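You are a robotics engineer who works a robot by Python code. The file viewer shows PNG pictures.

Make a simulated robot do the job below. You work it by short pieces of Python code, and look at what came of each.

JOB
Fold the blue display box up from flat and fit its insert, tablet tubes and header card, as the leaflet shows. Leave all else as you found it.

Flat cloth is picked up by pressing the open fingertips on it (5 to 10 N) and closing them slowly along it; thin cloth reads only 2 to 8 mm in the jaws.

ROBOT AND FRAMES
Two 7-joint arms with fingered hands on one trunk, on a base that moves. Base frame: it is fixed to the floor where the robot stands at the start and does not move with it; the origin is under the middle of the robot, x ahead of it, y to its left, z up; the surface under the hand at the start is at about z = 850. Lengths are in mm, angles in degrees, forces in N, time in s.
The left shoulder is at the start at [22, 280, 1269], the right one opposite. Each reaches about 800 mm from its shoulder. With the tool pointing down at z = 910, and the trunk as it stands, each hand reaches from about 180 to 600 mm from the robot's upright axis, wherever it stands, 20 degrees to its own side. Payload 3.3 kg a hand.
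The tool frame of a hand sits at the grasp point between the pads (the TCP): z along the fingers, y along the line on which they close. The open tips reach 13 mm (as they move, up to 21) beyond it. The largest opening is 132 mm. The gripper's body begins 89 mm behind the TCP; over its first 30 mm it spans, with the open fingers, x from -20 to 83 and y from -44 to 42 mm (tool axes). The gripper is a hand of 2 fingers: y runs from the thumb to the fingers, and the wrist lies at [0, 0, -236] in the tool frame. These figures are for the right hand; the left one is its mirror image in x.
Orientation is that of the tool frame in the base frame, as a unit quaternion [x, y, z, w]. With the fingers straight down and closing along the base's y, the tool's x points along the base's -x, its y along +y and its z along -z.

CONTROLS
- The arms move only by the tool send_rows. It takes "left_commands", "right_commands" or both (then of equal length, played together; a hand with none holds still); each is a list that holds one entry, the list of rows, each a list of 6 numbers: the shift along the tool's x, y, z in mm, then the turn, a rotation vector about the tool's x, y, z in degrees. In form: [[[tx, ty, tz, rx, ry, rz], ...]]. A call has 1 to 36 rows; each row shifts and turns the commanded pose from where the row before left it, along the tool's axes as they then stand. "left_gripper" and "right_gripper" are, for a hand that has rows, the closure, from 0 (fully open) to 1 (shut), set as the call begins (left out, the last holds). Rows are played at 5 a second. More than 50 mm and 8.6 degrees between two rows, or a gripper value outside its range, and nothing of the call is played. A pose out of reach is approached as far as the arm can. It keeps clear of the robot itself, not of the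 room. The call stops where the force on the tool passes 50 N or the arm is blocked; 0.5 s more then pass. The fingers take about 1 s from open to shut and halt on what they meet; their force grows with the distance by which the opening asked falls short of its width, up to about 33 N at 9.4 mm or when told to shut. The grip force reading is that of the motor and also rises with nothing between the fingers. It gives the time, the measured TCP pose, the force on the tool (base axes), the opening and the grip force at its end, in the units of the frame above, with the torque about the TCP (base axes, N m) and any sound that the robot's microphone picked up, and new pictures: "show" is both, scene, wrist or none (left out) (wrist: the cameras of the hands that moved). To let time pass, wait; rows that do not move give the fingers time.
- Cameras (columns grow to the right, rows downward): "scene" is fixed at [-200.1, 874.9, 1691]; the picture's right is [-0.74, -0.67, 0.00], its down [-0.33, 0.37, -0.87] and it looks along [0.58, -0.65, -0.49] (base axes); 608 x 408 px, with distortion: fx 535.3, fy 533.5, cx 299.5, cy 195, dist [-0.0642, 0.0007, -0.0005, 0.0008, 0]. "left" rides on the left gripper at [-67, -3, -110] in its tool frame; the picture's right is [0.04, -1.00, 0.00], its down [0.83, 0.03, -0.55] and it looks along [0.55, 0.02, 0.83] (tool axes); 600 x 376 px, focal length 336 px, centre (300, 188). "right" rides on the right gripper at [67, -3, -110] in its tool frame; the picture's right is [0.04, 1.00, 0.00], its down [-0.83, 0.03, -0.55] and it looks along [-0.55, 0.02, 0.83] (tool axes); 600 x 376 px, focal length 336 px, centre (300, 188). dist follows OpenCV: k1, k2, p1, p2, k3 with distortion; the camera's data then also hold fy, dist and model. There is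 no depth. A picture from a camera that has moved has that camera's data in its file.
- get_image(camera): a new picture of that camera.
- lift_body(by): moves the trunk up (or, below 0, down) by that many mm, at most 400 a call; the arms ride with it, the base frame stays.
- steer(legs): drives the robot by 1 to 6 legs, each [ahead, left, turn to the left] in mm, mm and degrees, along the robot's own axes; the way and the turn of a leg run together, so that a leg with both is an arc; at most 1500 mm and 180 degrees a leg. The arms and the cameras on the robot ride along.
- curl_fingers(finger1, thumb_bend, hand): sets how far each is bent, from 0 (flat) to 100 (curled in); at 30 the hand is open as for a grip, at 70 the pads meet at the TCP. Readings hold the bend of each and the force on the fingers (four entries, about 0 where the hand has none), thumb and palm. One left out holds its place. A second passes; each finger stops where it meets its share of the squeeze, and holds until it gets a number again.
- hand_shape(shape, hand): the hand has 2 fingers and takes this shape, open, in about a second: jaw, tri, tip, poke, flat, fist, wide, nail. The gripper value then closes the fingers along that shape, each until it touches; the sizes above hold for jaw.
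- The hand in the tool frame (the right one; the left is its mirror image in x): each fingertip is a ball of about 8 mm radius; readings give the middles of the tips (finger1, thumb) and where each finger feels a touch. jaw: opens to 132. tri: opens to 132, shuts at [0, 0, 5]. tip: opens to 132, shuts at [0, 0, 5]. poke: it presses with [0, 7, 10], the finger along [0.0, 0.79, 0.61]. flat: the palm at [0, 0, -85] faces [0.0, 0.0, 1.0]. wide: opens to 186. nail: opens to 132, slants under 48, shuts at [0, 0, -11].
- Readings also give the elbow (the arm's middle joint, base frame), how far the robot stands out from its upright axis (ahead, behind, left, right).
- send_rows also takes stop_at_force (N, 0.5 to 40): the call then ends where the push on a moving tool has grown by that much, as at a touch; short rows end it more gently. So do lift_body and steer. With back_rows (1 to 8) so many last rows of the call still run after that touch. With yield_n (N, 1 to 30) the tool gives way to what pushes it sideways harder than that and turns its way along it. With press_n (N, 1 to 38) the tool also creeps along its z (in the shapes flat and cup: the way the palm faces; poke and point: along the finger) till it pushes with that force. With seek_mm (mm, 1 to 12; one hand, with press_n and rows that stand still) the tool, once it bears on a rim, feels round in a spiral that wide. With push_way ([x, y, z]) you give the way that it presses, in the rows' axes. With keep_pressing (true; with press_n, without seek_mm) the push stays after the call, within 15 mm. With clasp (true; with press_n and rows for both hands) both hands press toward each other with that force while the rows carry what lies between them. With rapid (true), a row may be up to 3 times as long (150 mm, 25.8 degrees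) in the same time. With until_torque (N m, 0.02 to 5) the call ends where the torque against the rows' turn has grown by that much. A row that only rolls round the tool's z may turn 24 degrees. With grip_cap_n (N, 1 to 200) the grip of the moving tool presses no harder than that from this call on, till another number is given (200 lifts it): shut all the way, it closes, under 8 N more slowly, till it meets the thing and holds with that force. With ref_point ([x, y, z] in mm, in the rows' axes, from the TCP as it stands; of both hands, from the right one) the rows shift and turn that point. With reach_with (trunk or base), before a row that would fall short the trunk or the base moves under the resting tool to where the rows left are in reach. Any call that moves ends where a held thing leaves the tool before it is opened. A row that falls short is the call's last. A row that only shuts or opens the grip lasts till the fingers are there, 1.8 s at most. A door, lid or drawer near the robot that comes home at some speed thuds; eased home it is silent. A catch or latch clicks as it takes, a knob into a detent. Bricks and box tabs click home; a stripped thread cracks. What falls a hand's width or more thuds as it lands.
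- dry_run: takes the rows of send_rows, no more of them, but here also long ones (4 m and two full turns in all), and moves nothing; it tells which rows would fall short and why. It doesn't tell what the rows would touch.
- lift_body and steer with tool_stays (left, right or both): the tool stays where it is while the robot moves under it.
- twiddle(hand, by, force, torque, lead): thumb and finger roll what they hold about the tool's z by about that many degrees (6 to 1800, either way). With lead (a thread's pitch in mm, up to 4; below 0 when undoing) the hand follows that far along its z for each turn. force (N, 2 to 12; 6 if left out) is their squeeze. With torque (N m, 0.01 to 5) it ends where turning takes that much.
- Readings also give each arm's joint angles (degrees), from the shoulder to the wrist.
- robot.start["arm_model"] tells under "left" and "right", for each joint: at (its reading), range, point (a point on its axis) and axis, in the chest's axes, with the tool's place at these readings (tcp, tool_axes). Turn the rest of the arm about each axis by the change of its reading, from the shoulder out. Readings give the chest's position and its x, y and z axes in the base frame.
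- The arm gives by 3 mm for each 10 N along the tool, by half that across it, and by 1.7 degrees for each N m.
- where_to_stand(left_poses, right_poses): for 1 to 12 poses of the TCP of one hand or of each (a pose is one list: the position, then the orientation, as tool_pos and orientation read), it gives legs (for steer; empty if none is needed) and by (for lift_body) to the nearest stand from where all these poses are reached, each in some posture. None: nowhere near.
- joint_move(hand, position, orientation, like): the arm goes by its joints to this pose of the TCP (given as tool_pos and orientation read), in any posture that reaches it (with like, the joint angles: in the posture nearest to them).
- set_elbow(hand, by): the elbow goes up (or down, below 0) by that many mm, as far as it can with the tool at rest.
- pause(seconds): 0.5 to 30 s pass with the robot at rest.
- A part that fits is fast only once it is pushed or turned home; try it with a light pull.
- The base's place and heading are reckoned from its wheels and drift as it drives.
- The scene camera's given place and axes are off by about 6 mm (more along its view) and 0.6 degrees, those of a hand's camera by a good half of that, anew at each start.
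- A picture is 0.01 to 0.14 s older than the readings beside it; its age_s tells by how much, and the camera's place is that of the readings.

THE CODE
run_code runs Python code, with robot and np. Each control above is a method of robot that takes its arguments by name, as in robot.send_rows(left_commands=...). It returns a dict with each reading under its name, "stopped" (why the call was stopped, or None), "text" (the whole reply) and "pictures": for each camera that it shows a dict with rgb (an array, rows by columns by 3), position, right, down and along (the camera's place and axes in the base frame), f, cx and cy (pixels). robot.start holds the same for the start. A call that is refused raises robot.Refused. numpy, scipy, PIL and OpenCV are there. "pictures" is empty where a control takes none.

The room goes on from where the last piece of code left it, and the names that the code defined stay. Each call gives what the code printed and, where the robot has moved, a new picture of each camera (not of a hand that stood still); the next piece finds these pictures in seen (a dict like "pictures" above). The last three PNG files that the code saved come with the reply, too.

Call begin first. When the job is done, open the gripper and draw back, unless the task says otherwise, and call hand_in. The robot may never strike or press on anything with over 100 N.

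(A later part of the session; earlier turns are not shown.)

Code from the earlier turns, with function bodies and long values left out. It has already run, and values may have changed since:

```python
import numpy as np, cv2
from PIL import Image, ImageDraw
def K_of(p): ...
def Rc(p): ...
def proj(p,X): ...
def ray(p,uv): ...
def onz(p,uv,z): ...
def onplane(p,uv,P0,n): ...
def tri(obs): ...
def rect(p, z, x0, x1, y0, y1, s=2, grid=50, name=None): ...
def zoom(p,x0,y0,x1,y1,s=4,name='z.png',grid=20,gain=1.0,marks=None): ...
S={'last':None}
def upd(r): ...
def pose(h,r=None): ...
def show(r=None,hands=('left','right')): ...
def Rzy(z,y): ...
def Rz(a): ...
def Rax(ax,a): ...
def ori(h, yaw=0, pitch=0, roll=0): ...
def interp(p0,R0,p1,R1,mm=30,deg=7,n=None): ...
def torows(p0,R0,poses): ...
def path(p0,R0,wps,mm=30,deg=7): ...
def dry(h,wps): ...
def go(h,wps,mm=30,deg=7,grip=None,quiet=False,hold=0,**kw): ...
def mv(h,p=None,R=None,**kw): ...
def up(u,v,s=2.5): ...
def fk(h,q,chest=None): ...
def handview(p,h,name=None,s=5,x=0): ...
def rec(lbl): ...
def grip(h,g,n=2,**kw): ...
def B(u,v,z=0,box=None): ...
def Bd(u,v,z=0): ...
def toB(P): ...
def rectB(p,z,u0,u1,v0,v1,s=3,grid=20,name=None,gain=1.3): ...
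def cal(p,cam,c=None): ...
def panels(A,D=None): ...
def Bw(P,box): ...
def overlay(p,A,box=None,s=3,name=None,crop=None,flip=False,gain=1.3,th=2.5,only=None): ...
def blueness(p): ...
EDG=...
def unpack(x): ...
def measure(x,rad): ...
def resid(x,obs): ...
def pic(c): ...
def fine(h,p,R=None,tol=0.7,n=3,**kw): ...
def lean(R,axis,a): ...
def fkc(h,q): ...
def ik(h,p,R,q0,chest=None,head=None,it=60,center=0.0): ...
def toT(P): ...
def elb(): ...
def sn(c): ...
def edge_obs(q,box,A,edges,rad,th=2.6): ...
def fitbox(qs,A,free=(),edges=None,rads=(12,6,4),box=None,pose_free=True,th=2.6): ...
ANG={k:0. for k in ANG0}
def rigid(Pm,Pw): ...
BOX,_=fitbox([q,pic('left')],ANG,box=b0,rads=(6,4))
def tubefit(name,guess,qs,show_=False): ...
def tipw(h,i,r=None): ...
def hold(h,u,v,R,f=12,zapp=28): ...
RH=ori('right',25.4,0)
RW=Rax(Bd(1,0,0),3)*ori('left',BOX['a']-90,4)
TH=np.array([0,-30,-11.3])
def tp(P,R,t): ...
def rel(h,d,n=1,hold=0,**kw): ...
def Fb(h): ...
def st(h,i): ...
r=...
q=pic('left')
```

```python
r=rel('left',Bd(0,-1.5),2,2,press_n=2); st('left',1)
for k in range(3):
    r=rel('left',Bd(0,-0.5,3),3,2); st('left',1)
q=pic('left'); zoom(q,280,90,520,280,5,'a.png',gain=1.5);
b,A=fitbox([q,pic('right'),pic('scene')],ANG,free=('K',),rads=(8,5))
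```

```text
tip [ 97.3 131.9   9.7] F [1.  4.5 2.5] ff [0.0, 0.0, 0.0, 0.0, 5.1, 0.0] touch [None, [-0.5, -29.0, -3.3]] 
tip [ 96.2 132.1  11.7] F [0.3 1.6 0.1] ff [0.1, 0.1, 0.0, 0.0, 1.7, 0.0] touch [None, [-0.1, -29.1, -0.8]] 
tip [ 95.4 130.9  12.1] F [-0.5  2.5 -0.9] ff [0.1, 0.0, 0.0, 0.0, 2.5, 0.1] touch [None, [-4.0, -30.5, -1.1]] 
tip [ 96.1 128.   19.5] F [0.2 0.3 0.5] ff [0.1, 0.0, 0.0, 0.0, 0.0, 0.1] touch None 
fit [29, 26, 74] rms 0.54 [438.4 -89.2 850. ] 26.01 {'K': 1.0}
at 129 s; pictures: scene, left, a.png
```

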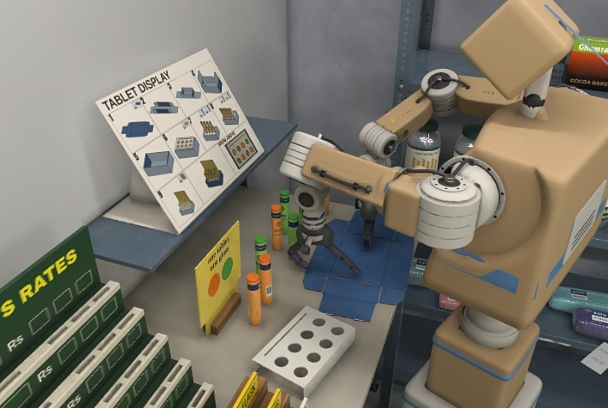

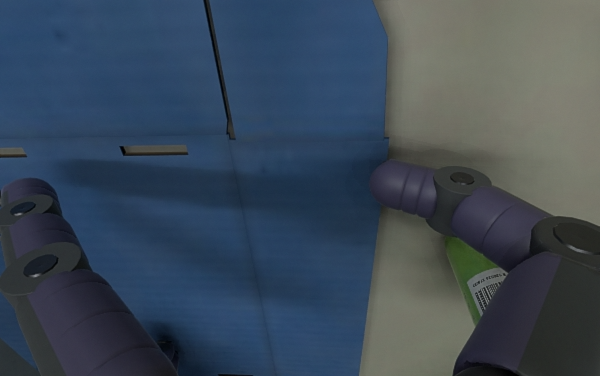

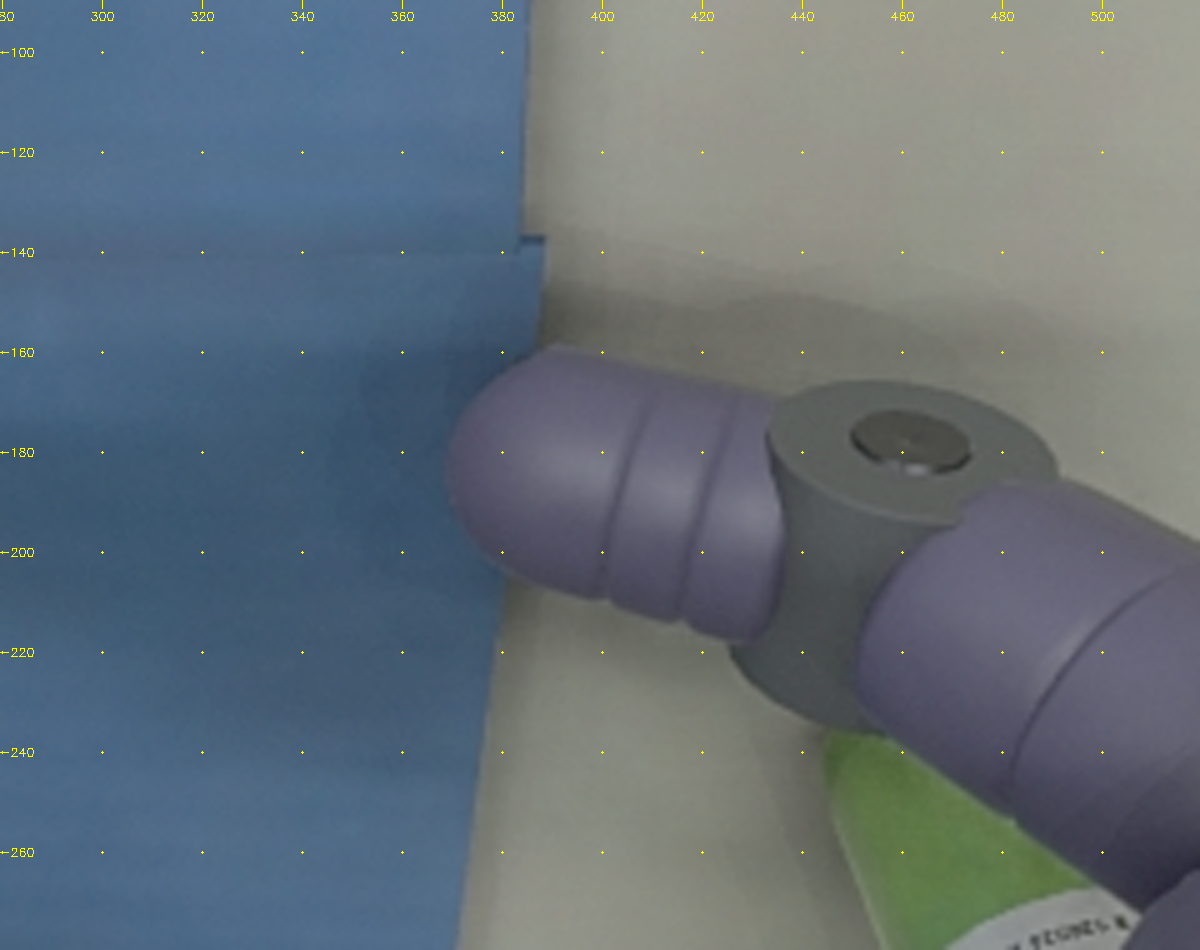

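```python
r=go('left',[tp(B(100,110,45),RW,TH),tp(B(100,20,90),RW,TH)])
upd(robot.hand_shape(shape='jaw',hand='left'))
r=upd(robot.curl_fingers(thumb_bend=100,hand='left')); print(r['left_fingertips'],r['left_bend'])
r=upd(robot.curl_fingers(finger1=68,hand='left')); print(r['left_fingertips'],r['left_bend'],r['left_finger forces'])
RF=ori('left',BOX['a']-90,4)
dry('left',[(B(98,-135,60),RF),(B(98,-135,-8),RF)])
```

```text
t 131.0 stopped: None {}
  left [386.   -4.4 931.6] y [-0.9, -0.43, 0.05] z [-0.02, -0.08, -1.0] F [0.5, 0.2, -0.7] w 117.7 g 0.1 J [98, 2, -112, 100, -62, 4, 33]
   err [-1.6  0.7  1.3] 0.1
[[0.3, 74.4, 5.2], [0.5, 28.2, -27.6]] [30.0, 98.0]
[[-0.5, 17.2, 6.2], [0.3, 25.8, -38.6]] [64.0, 100.0] [0.0, 0.0, 0.0, 0.0, 0.1, 0.0]
every row is in reach
left fingertips at the last pose, as now bent (base frame): [[261.0, -67.0, 834.0], [251.0, -68.0, 879.0]]
at 134 s; pictures: scene, left
```

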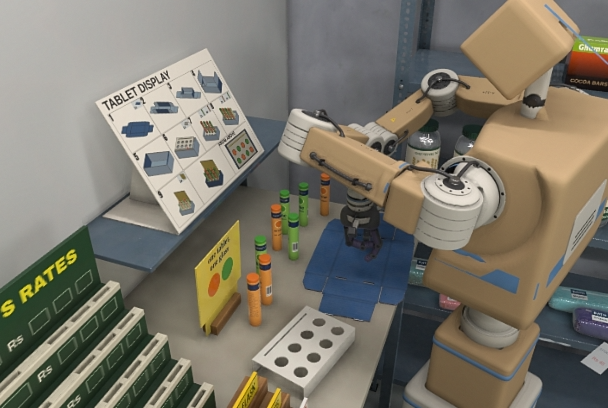

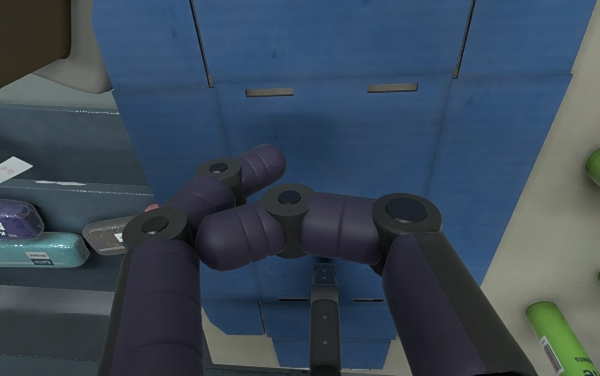

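```python
r=upd(robot.curl_fingers(finger1=74,hand='left')); print(r['left_fingertips'],r['left_bend'],r['left_finger forces'])
FT=np.array(r['left_fingertips'][0]); FT[0]=0
r=go('left',[tp(B(96,-146,50),RF,FT)]); 
q=pic('left')
b,A=fitbox([q,pic('right'),pic('scene')],ANG,rads=(8,5)); BOX=b
rectB(q,0,20,260,-170,-70,s=6,grid=10,name='a.png');
```

```text
[[0.5, 13.5, 5.2], [0.3, 25.8, -38.6]] [67.0, 99.0] [0.0, 0.0, 0.0, 0.1, 0.0, 0.0]
t 137.0 stopped: None {}
  left [277.9 -61.6 903.7] y [-0.9, -0.43, 0.0] z [0.03, -0.06, -1.0] F [0.0, -0.9, 0.5] w 30.8 g 0.1 J [91, -16, -112, 107, -66, -9, 57]
   err [-0.8 -1.6 -1.5] 0.2
fit [20, 26, 90] rms 0.98 [438.7 -88.6 850. ] 25.88 {}
at 137 s; pictures: scene, left, a.png
```

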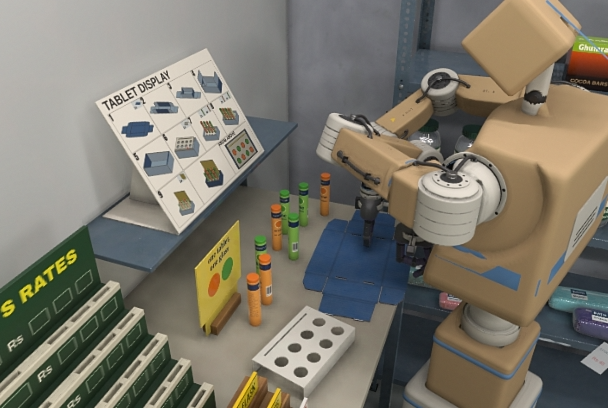

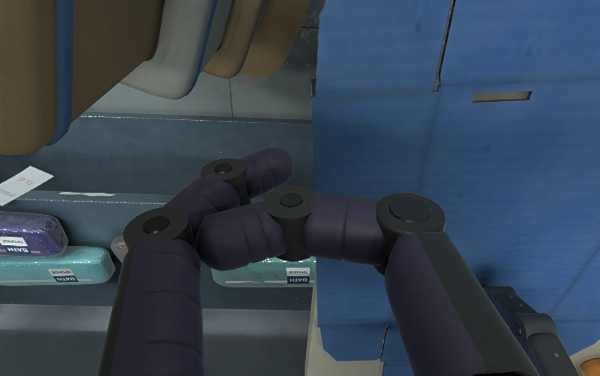

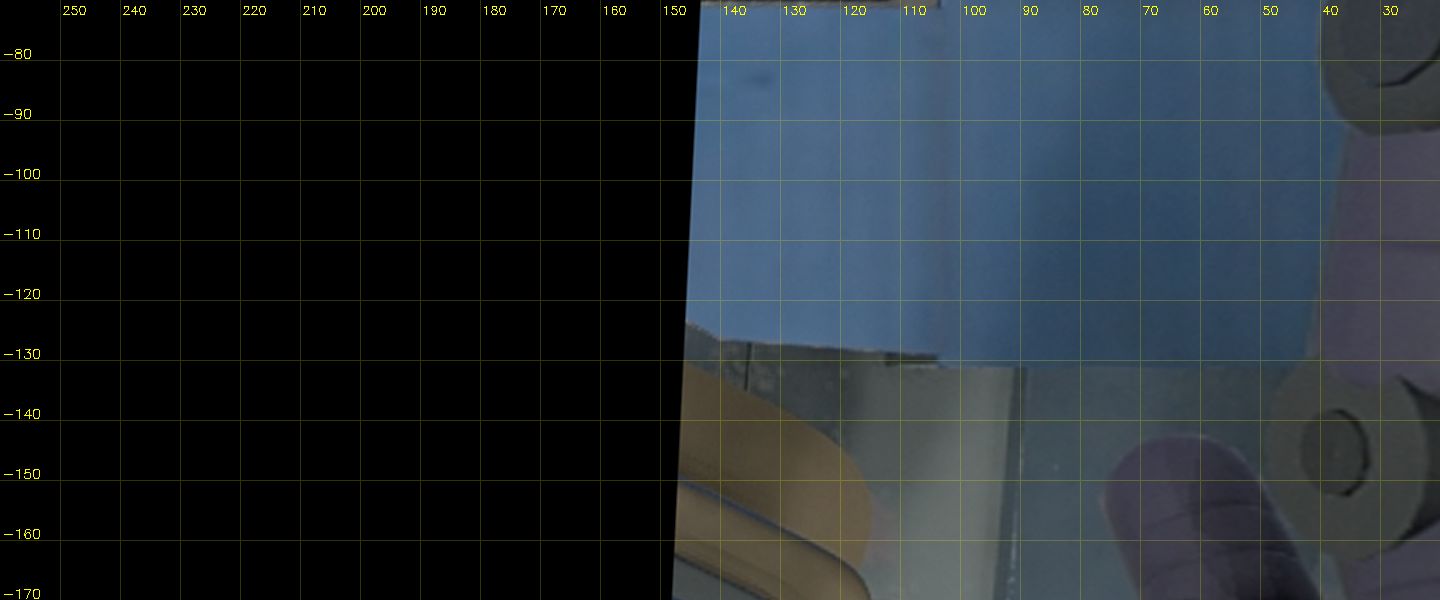

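```python
r=go('left',[tp(B(96,-146,-15),RF,FT)],mm=15,quiet=True)
print(fine('left',*tp(B(96,-132,-15),RF,FT),stop_at_force=3)); st('left',0)
def arcF(phi,r,u=96,d=9.5,sv=-1):
    a=np.radians(phi); return B(u,sv*(66+r*np.cos(a)+d*np.sin(a)),1.3+r*np.sin(a)-d*np.cos(a))
for phi,rr in [(5,65),(12,64),(20,60),(32,55),(45,52),(60,50)]:
    r=mv('left',*tp(arcF(phi,rr),RF,FT),mm=4,quiet=True,hold=2); print(phi,end=' '); st('left',0)
print(S['last']['right_force'])
```

```text
[ 0.4 -0.9  0.5]
tip [  94.6 -132.   -14.5] F [-0.1 -0.2 -0.5] ff [0.1, 0.0, 0.0, 0.0, 0.0, 0.0] touch None 
5 tip [  95.6 -129.8   -2.1] F [ 0.7 -2.3 -1.5] ff [2.3, 0.0, 0.0, 0.1, 0.0, 0.1] touch [[0.0, 10.8, -3.2], None] 
12 tip [  96.9 -127.5    6.9] F [ 0.9 -1.9 -2.8] ff [3.5, 0.0, 0.1, 0.1, 0.0, 0.1] touch [[-0.8, 11.1, -2.5], None] 
20 tip [  95.3 -125.2   14.9] F [ 2.5 -2.8 -3. ] ff [4.3, 0.1, 0.1, 0.0, 0.1, 0.0] touch [[0.1, 10.8, -2.3], None] 
32 tip [  96.1 -116.    23.8] F [ 1.9 -3.1 -2. ] ff [4.5, 0.0, 0.0, 0.0, 0.1, 0.1] touch [[1.1, 12.2, -3.4], None] 
45 tip [  95.3 -107.8   33.6] F [ 2.  -2.9 -2.6] ff [4.7, 0.0, 0.0, 0.1, 0.0, 0.0] touch [[0.7, 12.0, -3.2], None] 
60 tip [ 96.5 -95.   40.9] F [ 1.7 -2.6 -3.1] ff [4.2, 0.1, 0.0, 0.1, 0.0, 0.0] touch [[1.3, 9.3, -0.6], None] 
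[3.2, 1.9, 12.3]
at 149 s; pictures: scene, left
```

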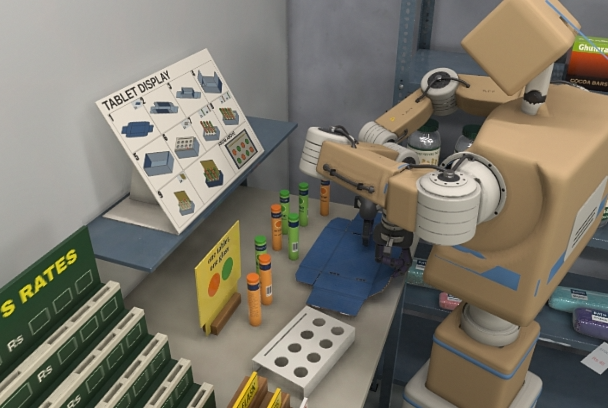

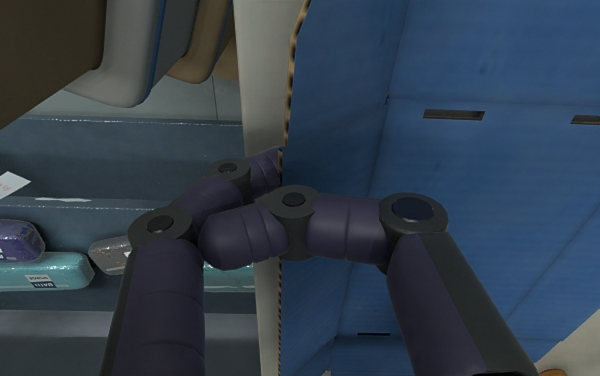

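```python
qs=pic('scene'); qr=pic('right'); ql=pic('left')
zoom(qs,260,180,440,350,6,'a.png',gain=1.4)
Image.fromarray(np.vstack([zoom(qr,0,0,600,376,2,None,gain=1.6),zoom(ql,0,0,600,376,2,None,gain=1.6)])).save('b.png')
```

```text
at 149 s; pictures: a.png, b.png
```

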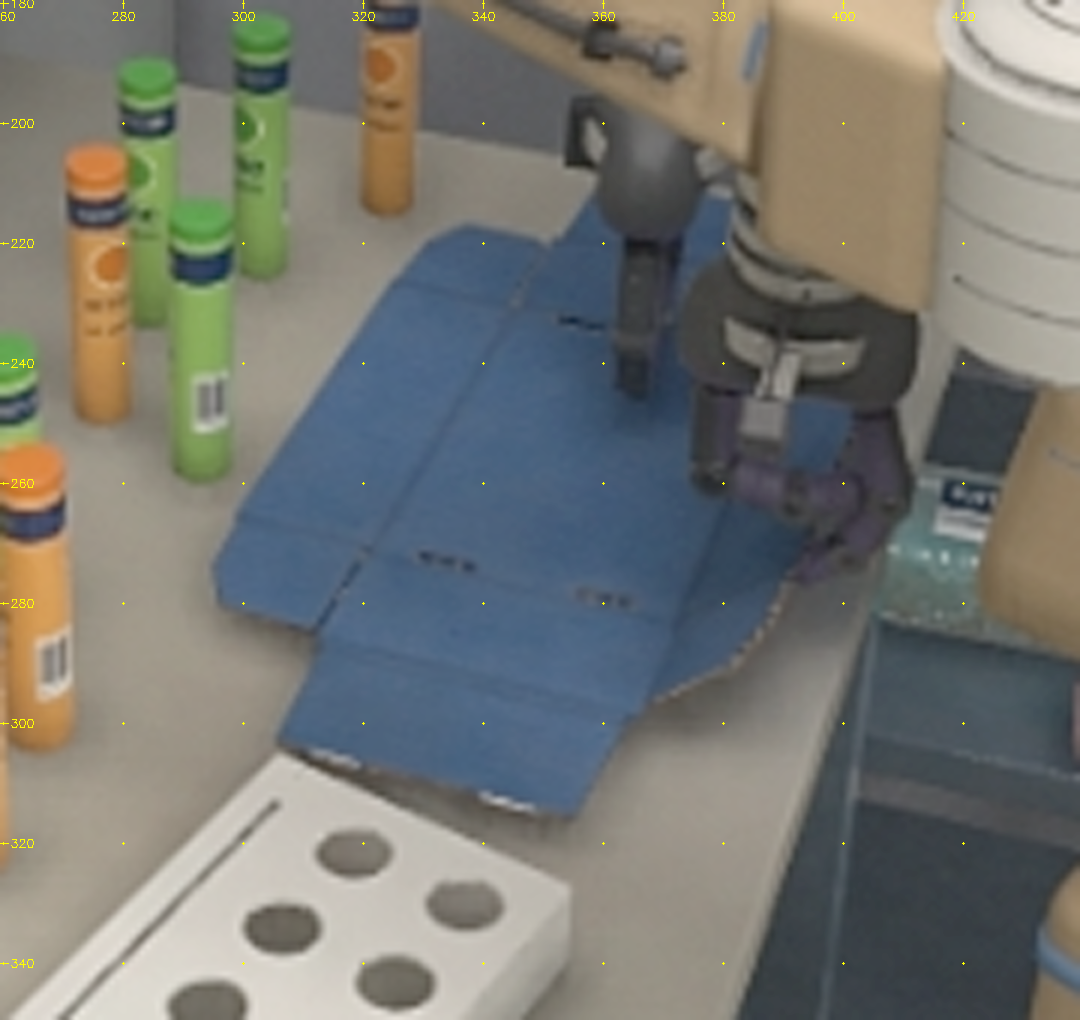

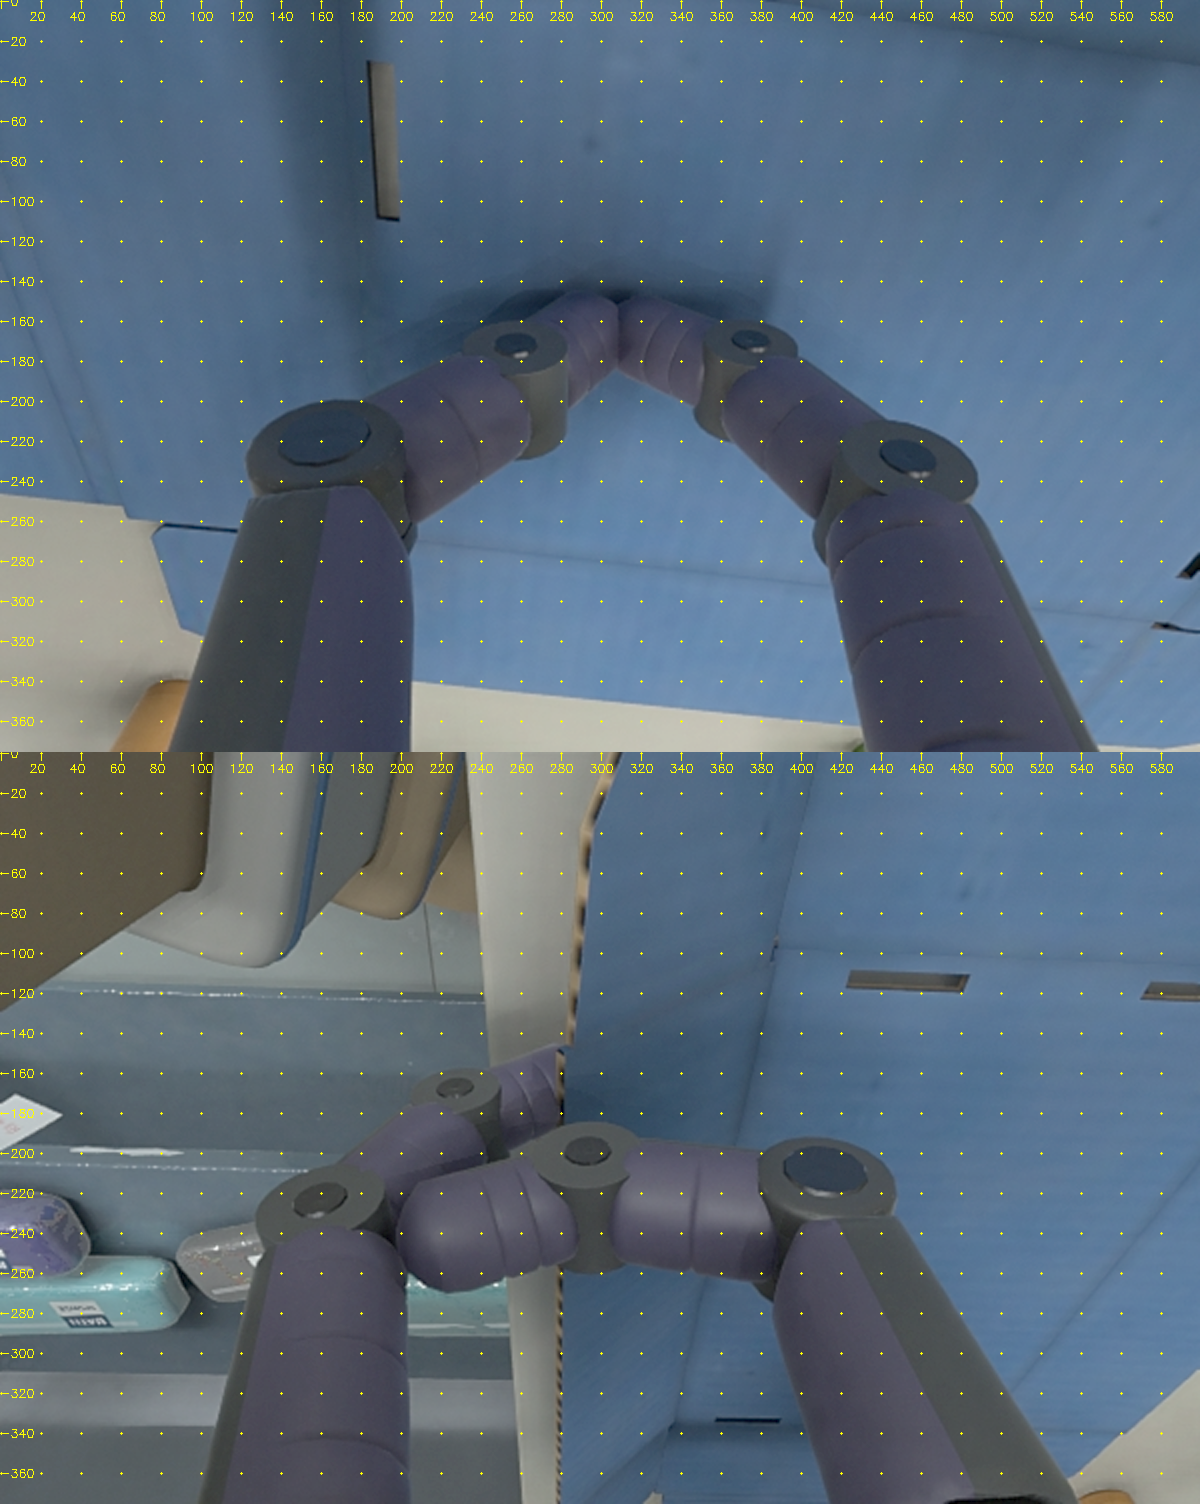

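```python
for phi,rr in [(45,52),(32,56),(20,62),(14,70)]:
    r=mv('left',*tp(arcF(phi,rr),RF,FT),mm=4,quiet=True,hold=2); print(phi,end=' '); st('left',0)
r=go('left',[tp(B(96,-150,20),RF,FT),tp(B(110,-150,70),RF,FT),(B(150,-70,130),RF)],mm=15)
r=mv('right',B(-25,-25,150),RH,grip=0); elb()
qr=pic('right'); ql=pic('left'); qs=pic('scene')
```

```text
45 tip [  94.9 -107.3   33.8] F [-0.3 -1.4 -1. ] ff [1.9, 0.1, 0.0, 0.1, 0.0, 0.0] touch [[0.9, 5.1, 1.0], None] 
32 tip [  97.3 -113.6   26. ] F [ 1.6 -0.2  0. ] ff [1.1, 0.0, 0.0, 0.1, 0.0, 0.0] touch [[-0.3, 3.4, 5.0], None] 
20 tip [  93.7 -120.5   18.1] F [ 0.5 -0.1 -0.4] ff [0.1, 0.1, 0.0, 0.0, 0.0, 0.0] touch None 
14 tip [  96.1 -125.8   15.1] F [-0.  -0.1 -0.8] ff [0.0, 0.1, 0.0, 0.0, 0.0, 0.0] touch None 
t 158.6 stopped: None {}
  left [310.5  17.6 980.8] y [-0.9, -0.43, 0.0] z [0.03, -0.07, -1.0] F [-0.1, 0.3, 0.6] w 29.5 g 0.1 J [103, 2, -105, 125, -68, -1, 56]
   err [0.2 1.8 0.8] 0.3
t 160.1 stopped: None {}
  right [ 427.2 -124.2  997.2] y [-0.43, 0.9, -0.0] z [-0.0, -0.0, -1.0] F [0.6, 0.3, 0.6] w 131.2 g 0.1 J [106, 0, -110, 92, -70, 15, 66]
   err [ 0.  -2.2 -2.8] 0.3
  elbows T: L [ 420.4   59.9 1352.1] R [ 226.2 -420.9 1363.7] base [64.5, -54.4, -0.3] chest [67.3, -54.8, 1293.8]
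at 160 s; pictures: scene, right, left
```

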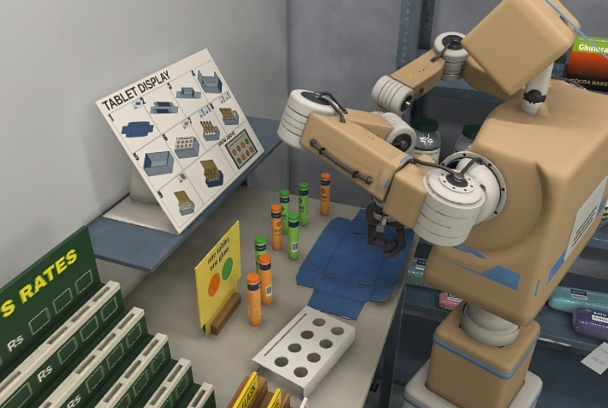

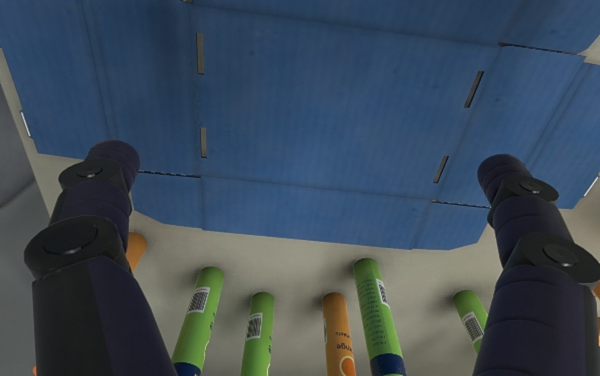

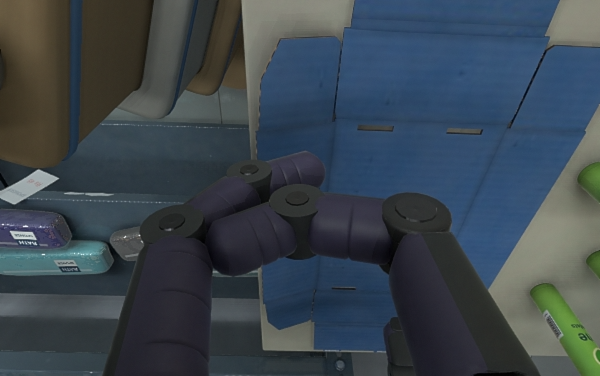

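```python
b0,e=rigid([(-102,-35.5),(-102,35.5),(102,-35.5),(102,35.5)],[onz(qr,uv,852.6) for uv in [(200,53),(203,142),(474,89),(441,168)]]); print(b0,e)
A=dict(ANG); A['F']=15
b,A=fitbox([qr,ql,qs],A,free=('F',),box=b0,rads=(12,8,5,4)); print(toT(b['c']))
Image.fromarray(np.vstack([overlay(qr,A,b,s=2),overlay(ql,A,b,s=2)])).save('a.png')
```

```text
{'c': array([446.8, -87.1, 850. ]), 'a': 20.67774498634302} [0.9 0.7 1.1 1.5]
fit [57, 69, 121] rms 0.74 [447.6 -88.2 850. ] 20.72 {'F': 19.7}
[ 383.7 -246.8  850. ]
at 160 s; pictures: a.png
```

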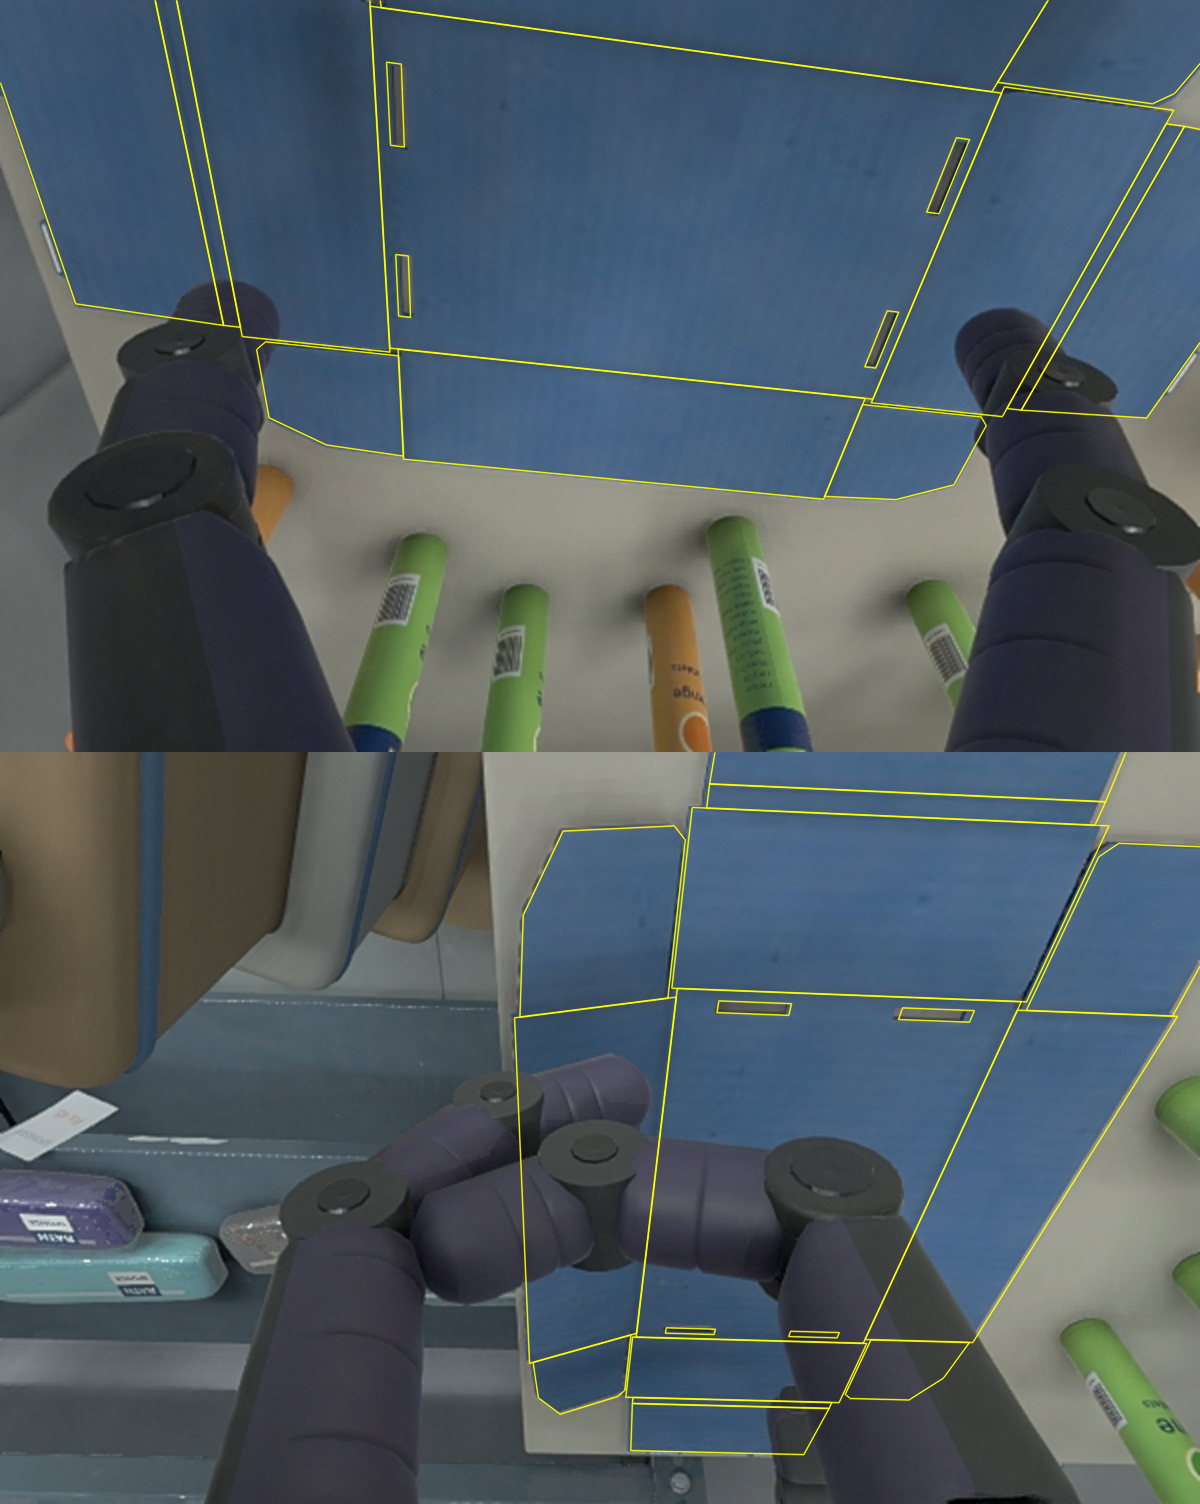

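```python
BOX=b; ANG=A
RH=ori('right',BOX['a'],0)
hold('right',-12,5,RH,f=16)
RF=ori('left',BOX['a']-90,15)
dry('left',[tp(B(85,-150,60),RF,FT),tp(B(85,-148,12),RF,FT),tp(arcF(20,60,85),RF,FT),tp(arcF(60,50,85),RF,FT),tp(arcF(90,50,85),RF,FT),tp(arcF(120,50,85),RF,FT)])
```

```text
t 164.8 stopped: None {}
  right [455.4 -96.6 865.5] y [-0.35, 0.94, -0.0] z [0.0, 0.0, -1.0] F [-0.3, -2.4, 14.7] w 131.0 g 0.0 J [87, -11, -121, 64, -61, 10, 58]
   at [-10.6   4.4  15.5]
  elbows T: L [ 418.6   60.2 1351.2] R [ 245.2 -370.4 1261.7] base [64.5, -54.4, -0.3] chest [64.5, -54.4, 1293.7]
every row is in reach
left fingertips at the last pose, as now bent (base frame): [[382.0, -22.0, 904.0], [359.0, -20.0, 943.0]]
at 165 s; pictures: scene, right
```

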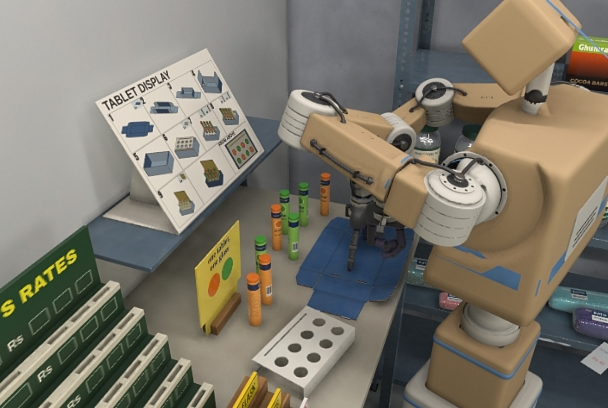

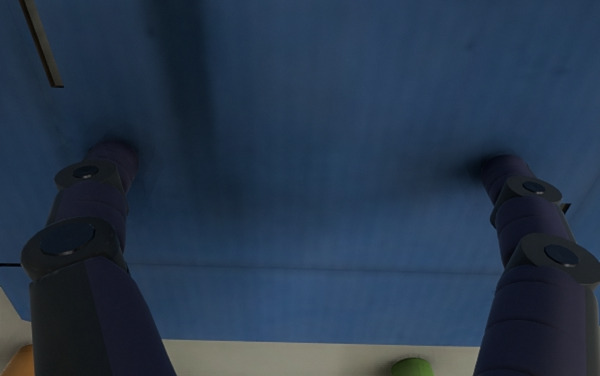

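```python
r=go('left',[tp(B(85,-150,70),RF,FT),tp(B(85,-148,14),RF,FT)],mm=20,quiet=True)
print(fine('left',*tp(B(85,-142,13),RF,FT)))
for phi,rr in [(20,60),(32,53),(45,50),(60,50),(75,50),(90,50),(102,50),(113,50)]:
    r=mv('left',*tp(arcF(phi,rr,85),RF,FT),mm=4,quiet=True,hold=2); print(phi,end=' '); st('left',0)
    if r['stopped'] or np.linalg.norm(Fb('left'))>12: break
print(S['last']['right_force'])
ql=pic('left'); qs=pic('scene'); qr=pic('right')
A=dict(ANG); A['F']=110
Image.fromarray(np.vstack([overlay(qr,A,s=2),overlay(ql,A,s=2)])).save('a.png')
```

```text
[ 1.6  1.9 -2.3]
20 tip [  86.5 -114.6   18. ] F [ 1.  -2.8 -1. ] ff [2.5, 0.1, 0.0, 0.1, 0.0, 0.0] touch [[1.7, 1.0, -9.0], None] 
32 tip [  85.6 -106.7   27. ] F [ 0.7 -4.3 -2.6] ff [4.3, 0.1, 0.0, 0.0, 0.0, 0.0] touch [[1.2, -1.1, -5.9], None] 
45 tip [ 86.4 -97.8  35.4] F [ 0.6 -5.  -2.7] ff [5.3, 0.0, 0.0, 0.1, 0.1, 0.0] touch [[1.4, -0.8, -2.8], None] 
60 tip [ 87.1 -88.9  41.7] F [ 0.5 -3.1 -3.2] ff [4.6, 0.1, 0.1, 0.1, 0.0, 0.0] touch [[1.3, -1.0, -2.6], None] 
75 tip [ 83.7 -79.9  52.4] F [ 0.3 -3.  -1.8] ff [4.0, 0.0, 0.0, 0.0, 0.0, 0.0] touch [[0.2, -1.5, -0.1], None] 
90 tip [ 87.6 -66.5  57.6] F [-0.5 -4.4 -1.5] ff [3.6, 0.0, 0.0, 0.0, 0.0, 0.0] touch [[-0.3, -1.6, 1.0], None] 
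102 tip [ 86.6 -54.3  57.9] F [ 1.1 -4.  -0.6] ff [3.3, 0.0, 0.0, 0.1, 0.0, 0.0] touch [[0.2, -2.9, 0.7], None] 
113 tip [ 86.2 -44.1  55.4] F [ 0.2 -4.3  0.9] ff [4.0, 0.1, 0.1, 0.0, 0.0, 0.0] touch [[-3.7, 0.4, 7.3], None] 
[0.1, 1.3, 16.6]
at 181 s; pictures: scene, left, a.png
```

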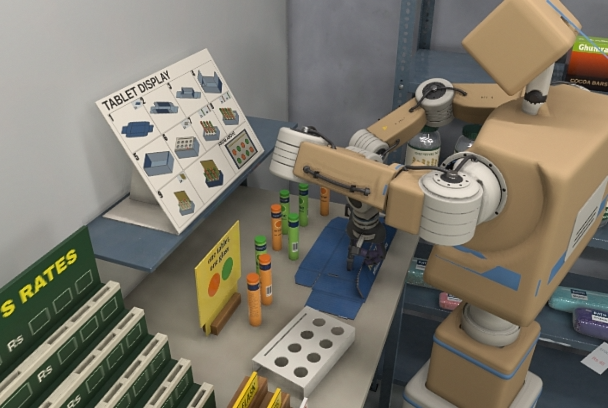

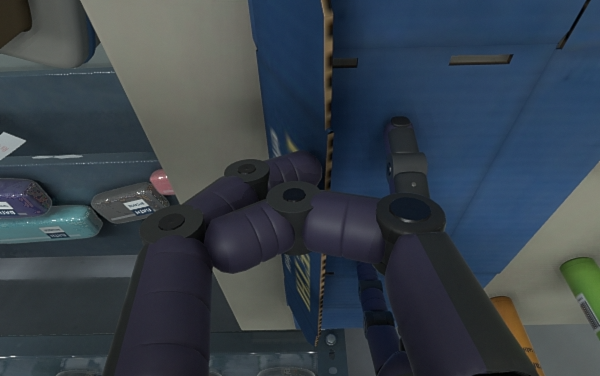

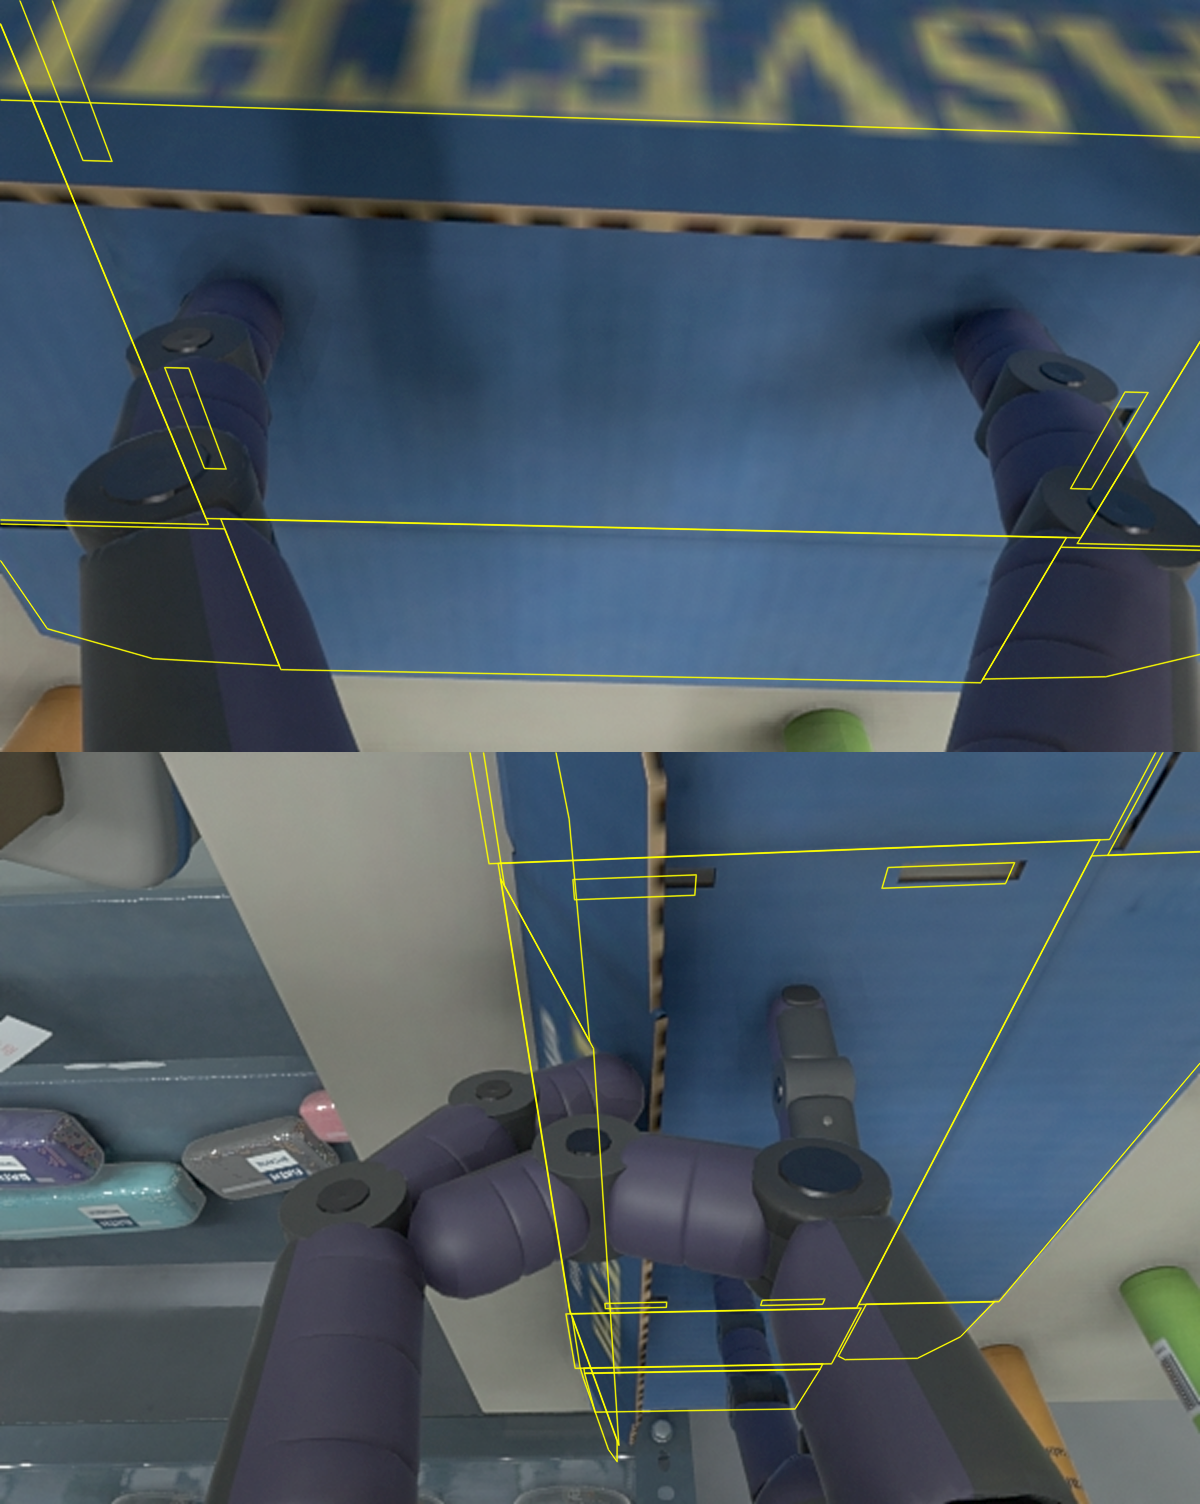

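```python
def wallang(q,uv,w='F',H=63,box=None,off=0):
    box=box or BOX; best=None
    for a in np.arange(-5,170,.25):
        A=dict(ANG); A[w]=a; P=Bw(panels(A)[w]+[0,0,2.6],box); 
        X=np.linspace(P[1],P[2],200) if w in 'FK' else np.linspace(P[1],P[2],200)
        d=np.nanmin(np.linalg.norm(proj(q,X)-uv,axis=1)) if np.isfinite(proj(q,X)).any() else 1e9
        if best is None or d<best[0]: best=(d,a)
    return best
print(wallang(qr,(300,117)))
FT=np.array(S['last']['left_fingertips'][0]); FT[0]=0; print(FT)
r=go('left',[tp(arcF(105,50,85),RF,FT),tp(arcF(90,50,85),RF,FT),tp(arcF(70,55,85),RF,FT)],mm=5)
ql=pic('left'); qs=pic('scene'); qr=pic('right')
A=dict(ANG); A['F']=95
Image.fromarray(np.vstack([overlay(qr,A,s=2),overlay(ql,A,s=2)])).save('a.png')
```

```text
(np.float64(0.4399592879923348), np.float64(123.25))
[ 0.   2.5 -0.1]
t 184.2 stopped: None {}
  left [334.4 -38.1 900.6] y [-0.93, -0.36, -0.0] z [0.1, -0.24, -0.97] F [-0.8, 0.4, 0.3] w 30.4 g 0.0 J [90, 1, -115, 113, -56, -20, 38]
   err [2.2 2.9 1. ] 0.3
at 184 s; pictures: scene, left, a.png
```

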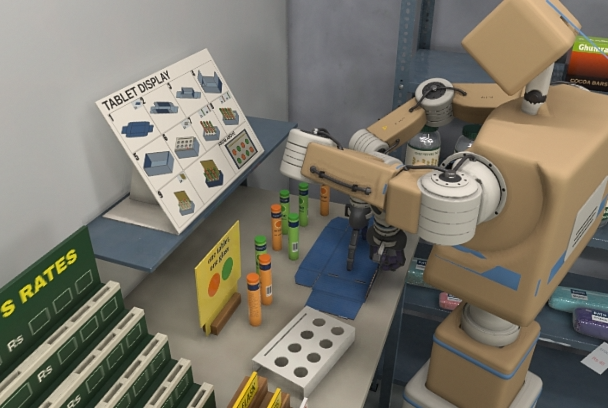

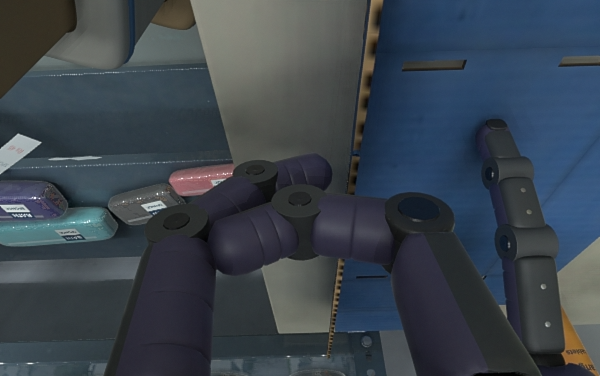

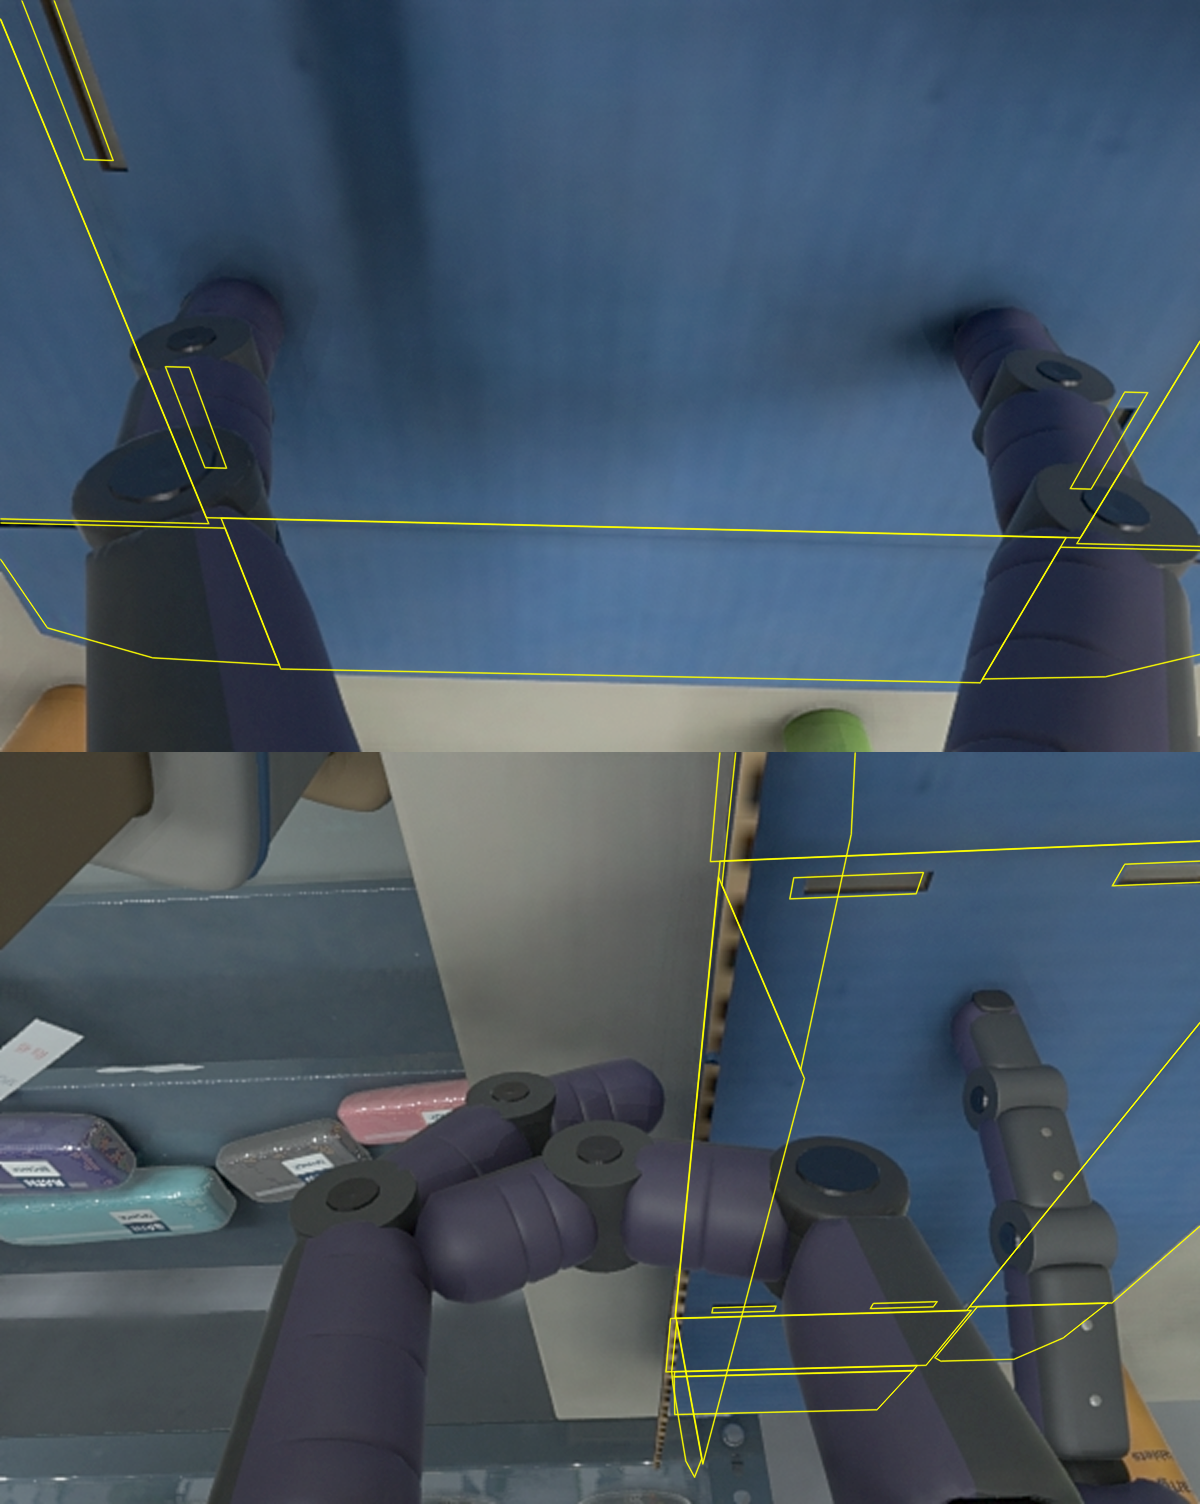

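```python
b,_=fitbox([qr,ql,qs],dict(ANG,F=80),edges=[e for e in EDG if e[0][0]!='F'],rads=(8,5,4)); BOX=b
print(wallang(ql,(354,160)),wallang(ql,(331,355)))
def arcgo(h,R,tipi,pts,mm=5,hold=0,**kw):
    t=np.array(S['last'][h+'_fingertips'][tipi]); t[0]=0
    return go(h,[tp(P,R,t) for P in pts],mm=mm,quiet=True,hold=hold,**kw)
r=arcgo('left',RF,0,[arcF(a,50,85) for a in (85,100,110,120,127)],hold=2); st('left',0)
qr=pic('right'); ql2=pic('left')
Image.fromarray(np.vstack([zoom(qr,0,0,600,376,2,None,gain=1.4),zoom(ql2,0,0,600,376,2,None,gain=1.4)])).save('a.png')
r=arcgo('left',RF,0,[arcF(a,50,85) for a in (115,100,85,72)],hold=2); st('left',0)
ql=pic('left'); zoom(ql,250,0,500,376,3,'b.png',gain=1.4);
```

```text
fit [29, 13, 67] rms 0.74 [450.8 -87.5 850. ] 19.68 {}
(np.float64(1.0630003943436543), np.float64(76.75)) (np.float64(0.5810723510431063), np.float64(79.75))
tip [ 84.5 -49.1  45.7] F [ 0.3 -5.1  1.6] ff [5.2, 0.0, 0.0, 0.0, 0.1, 0.0] touch [[-4.5, 0.5, 7.8], None] 
tip [ 83.4 -87.6  44.8] F [-0.  -0.2 -0.6] ff [0.0, 0.1, 0.0, 0.1, 0.1, 0.0] touch None
at 191 s; pictures: scene, left, a.png, b.png
```

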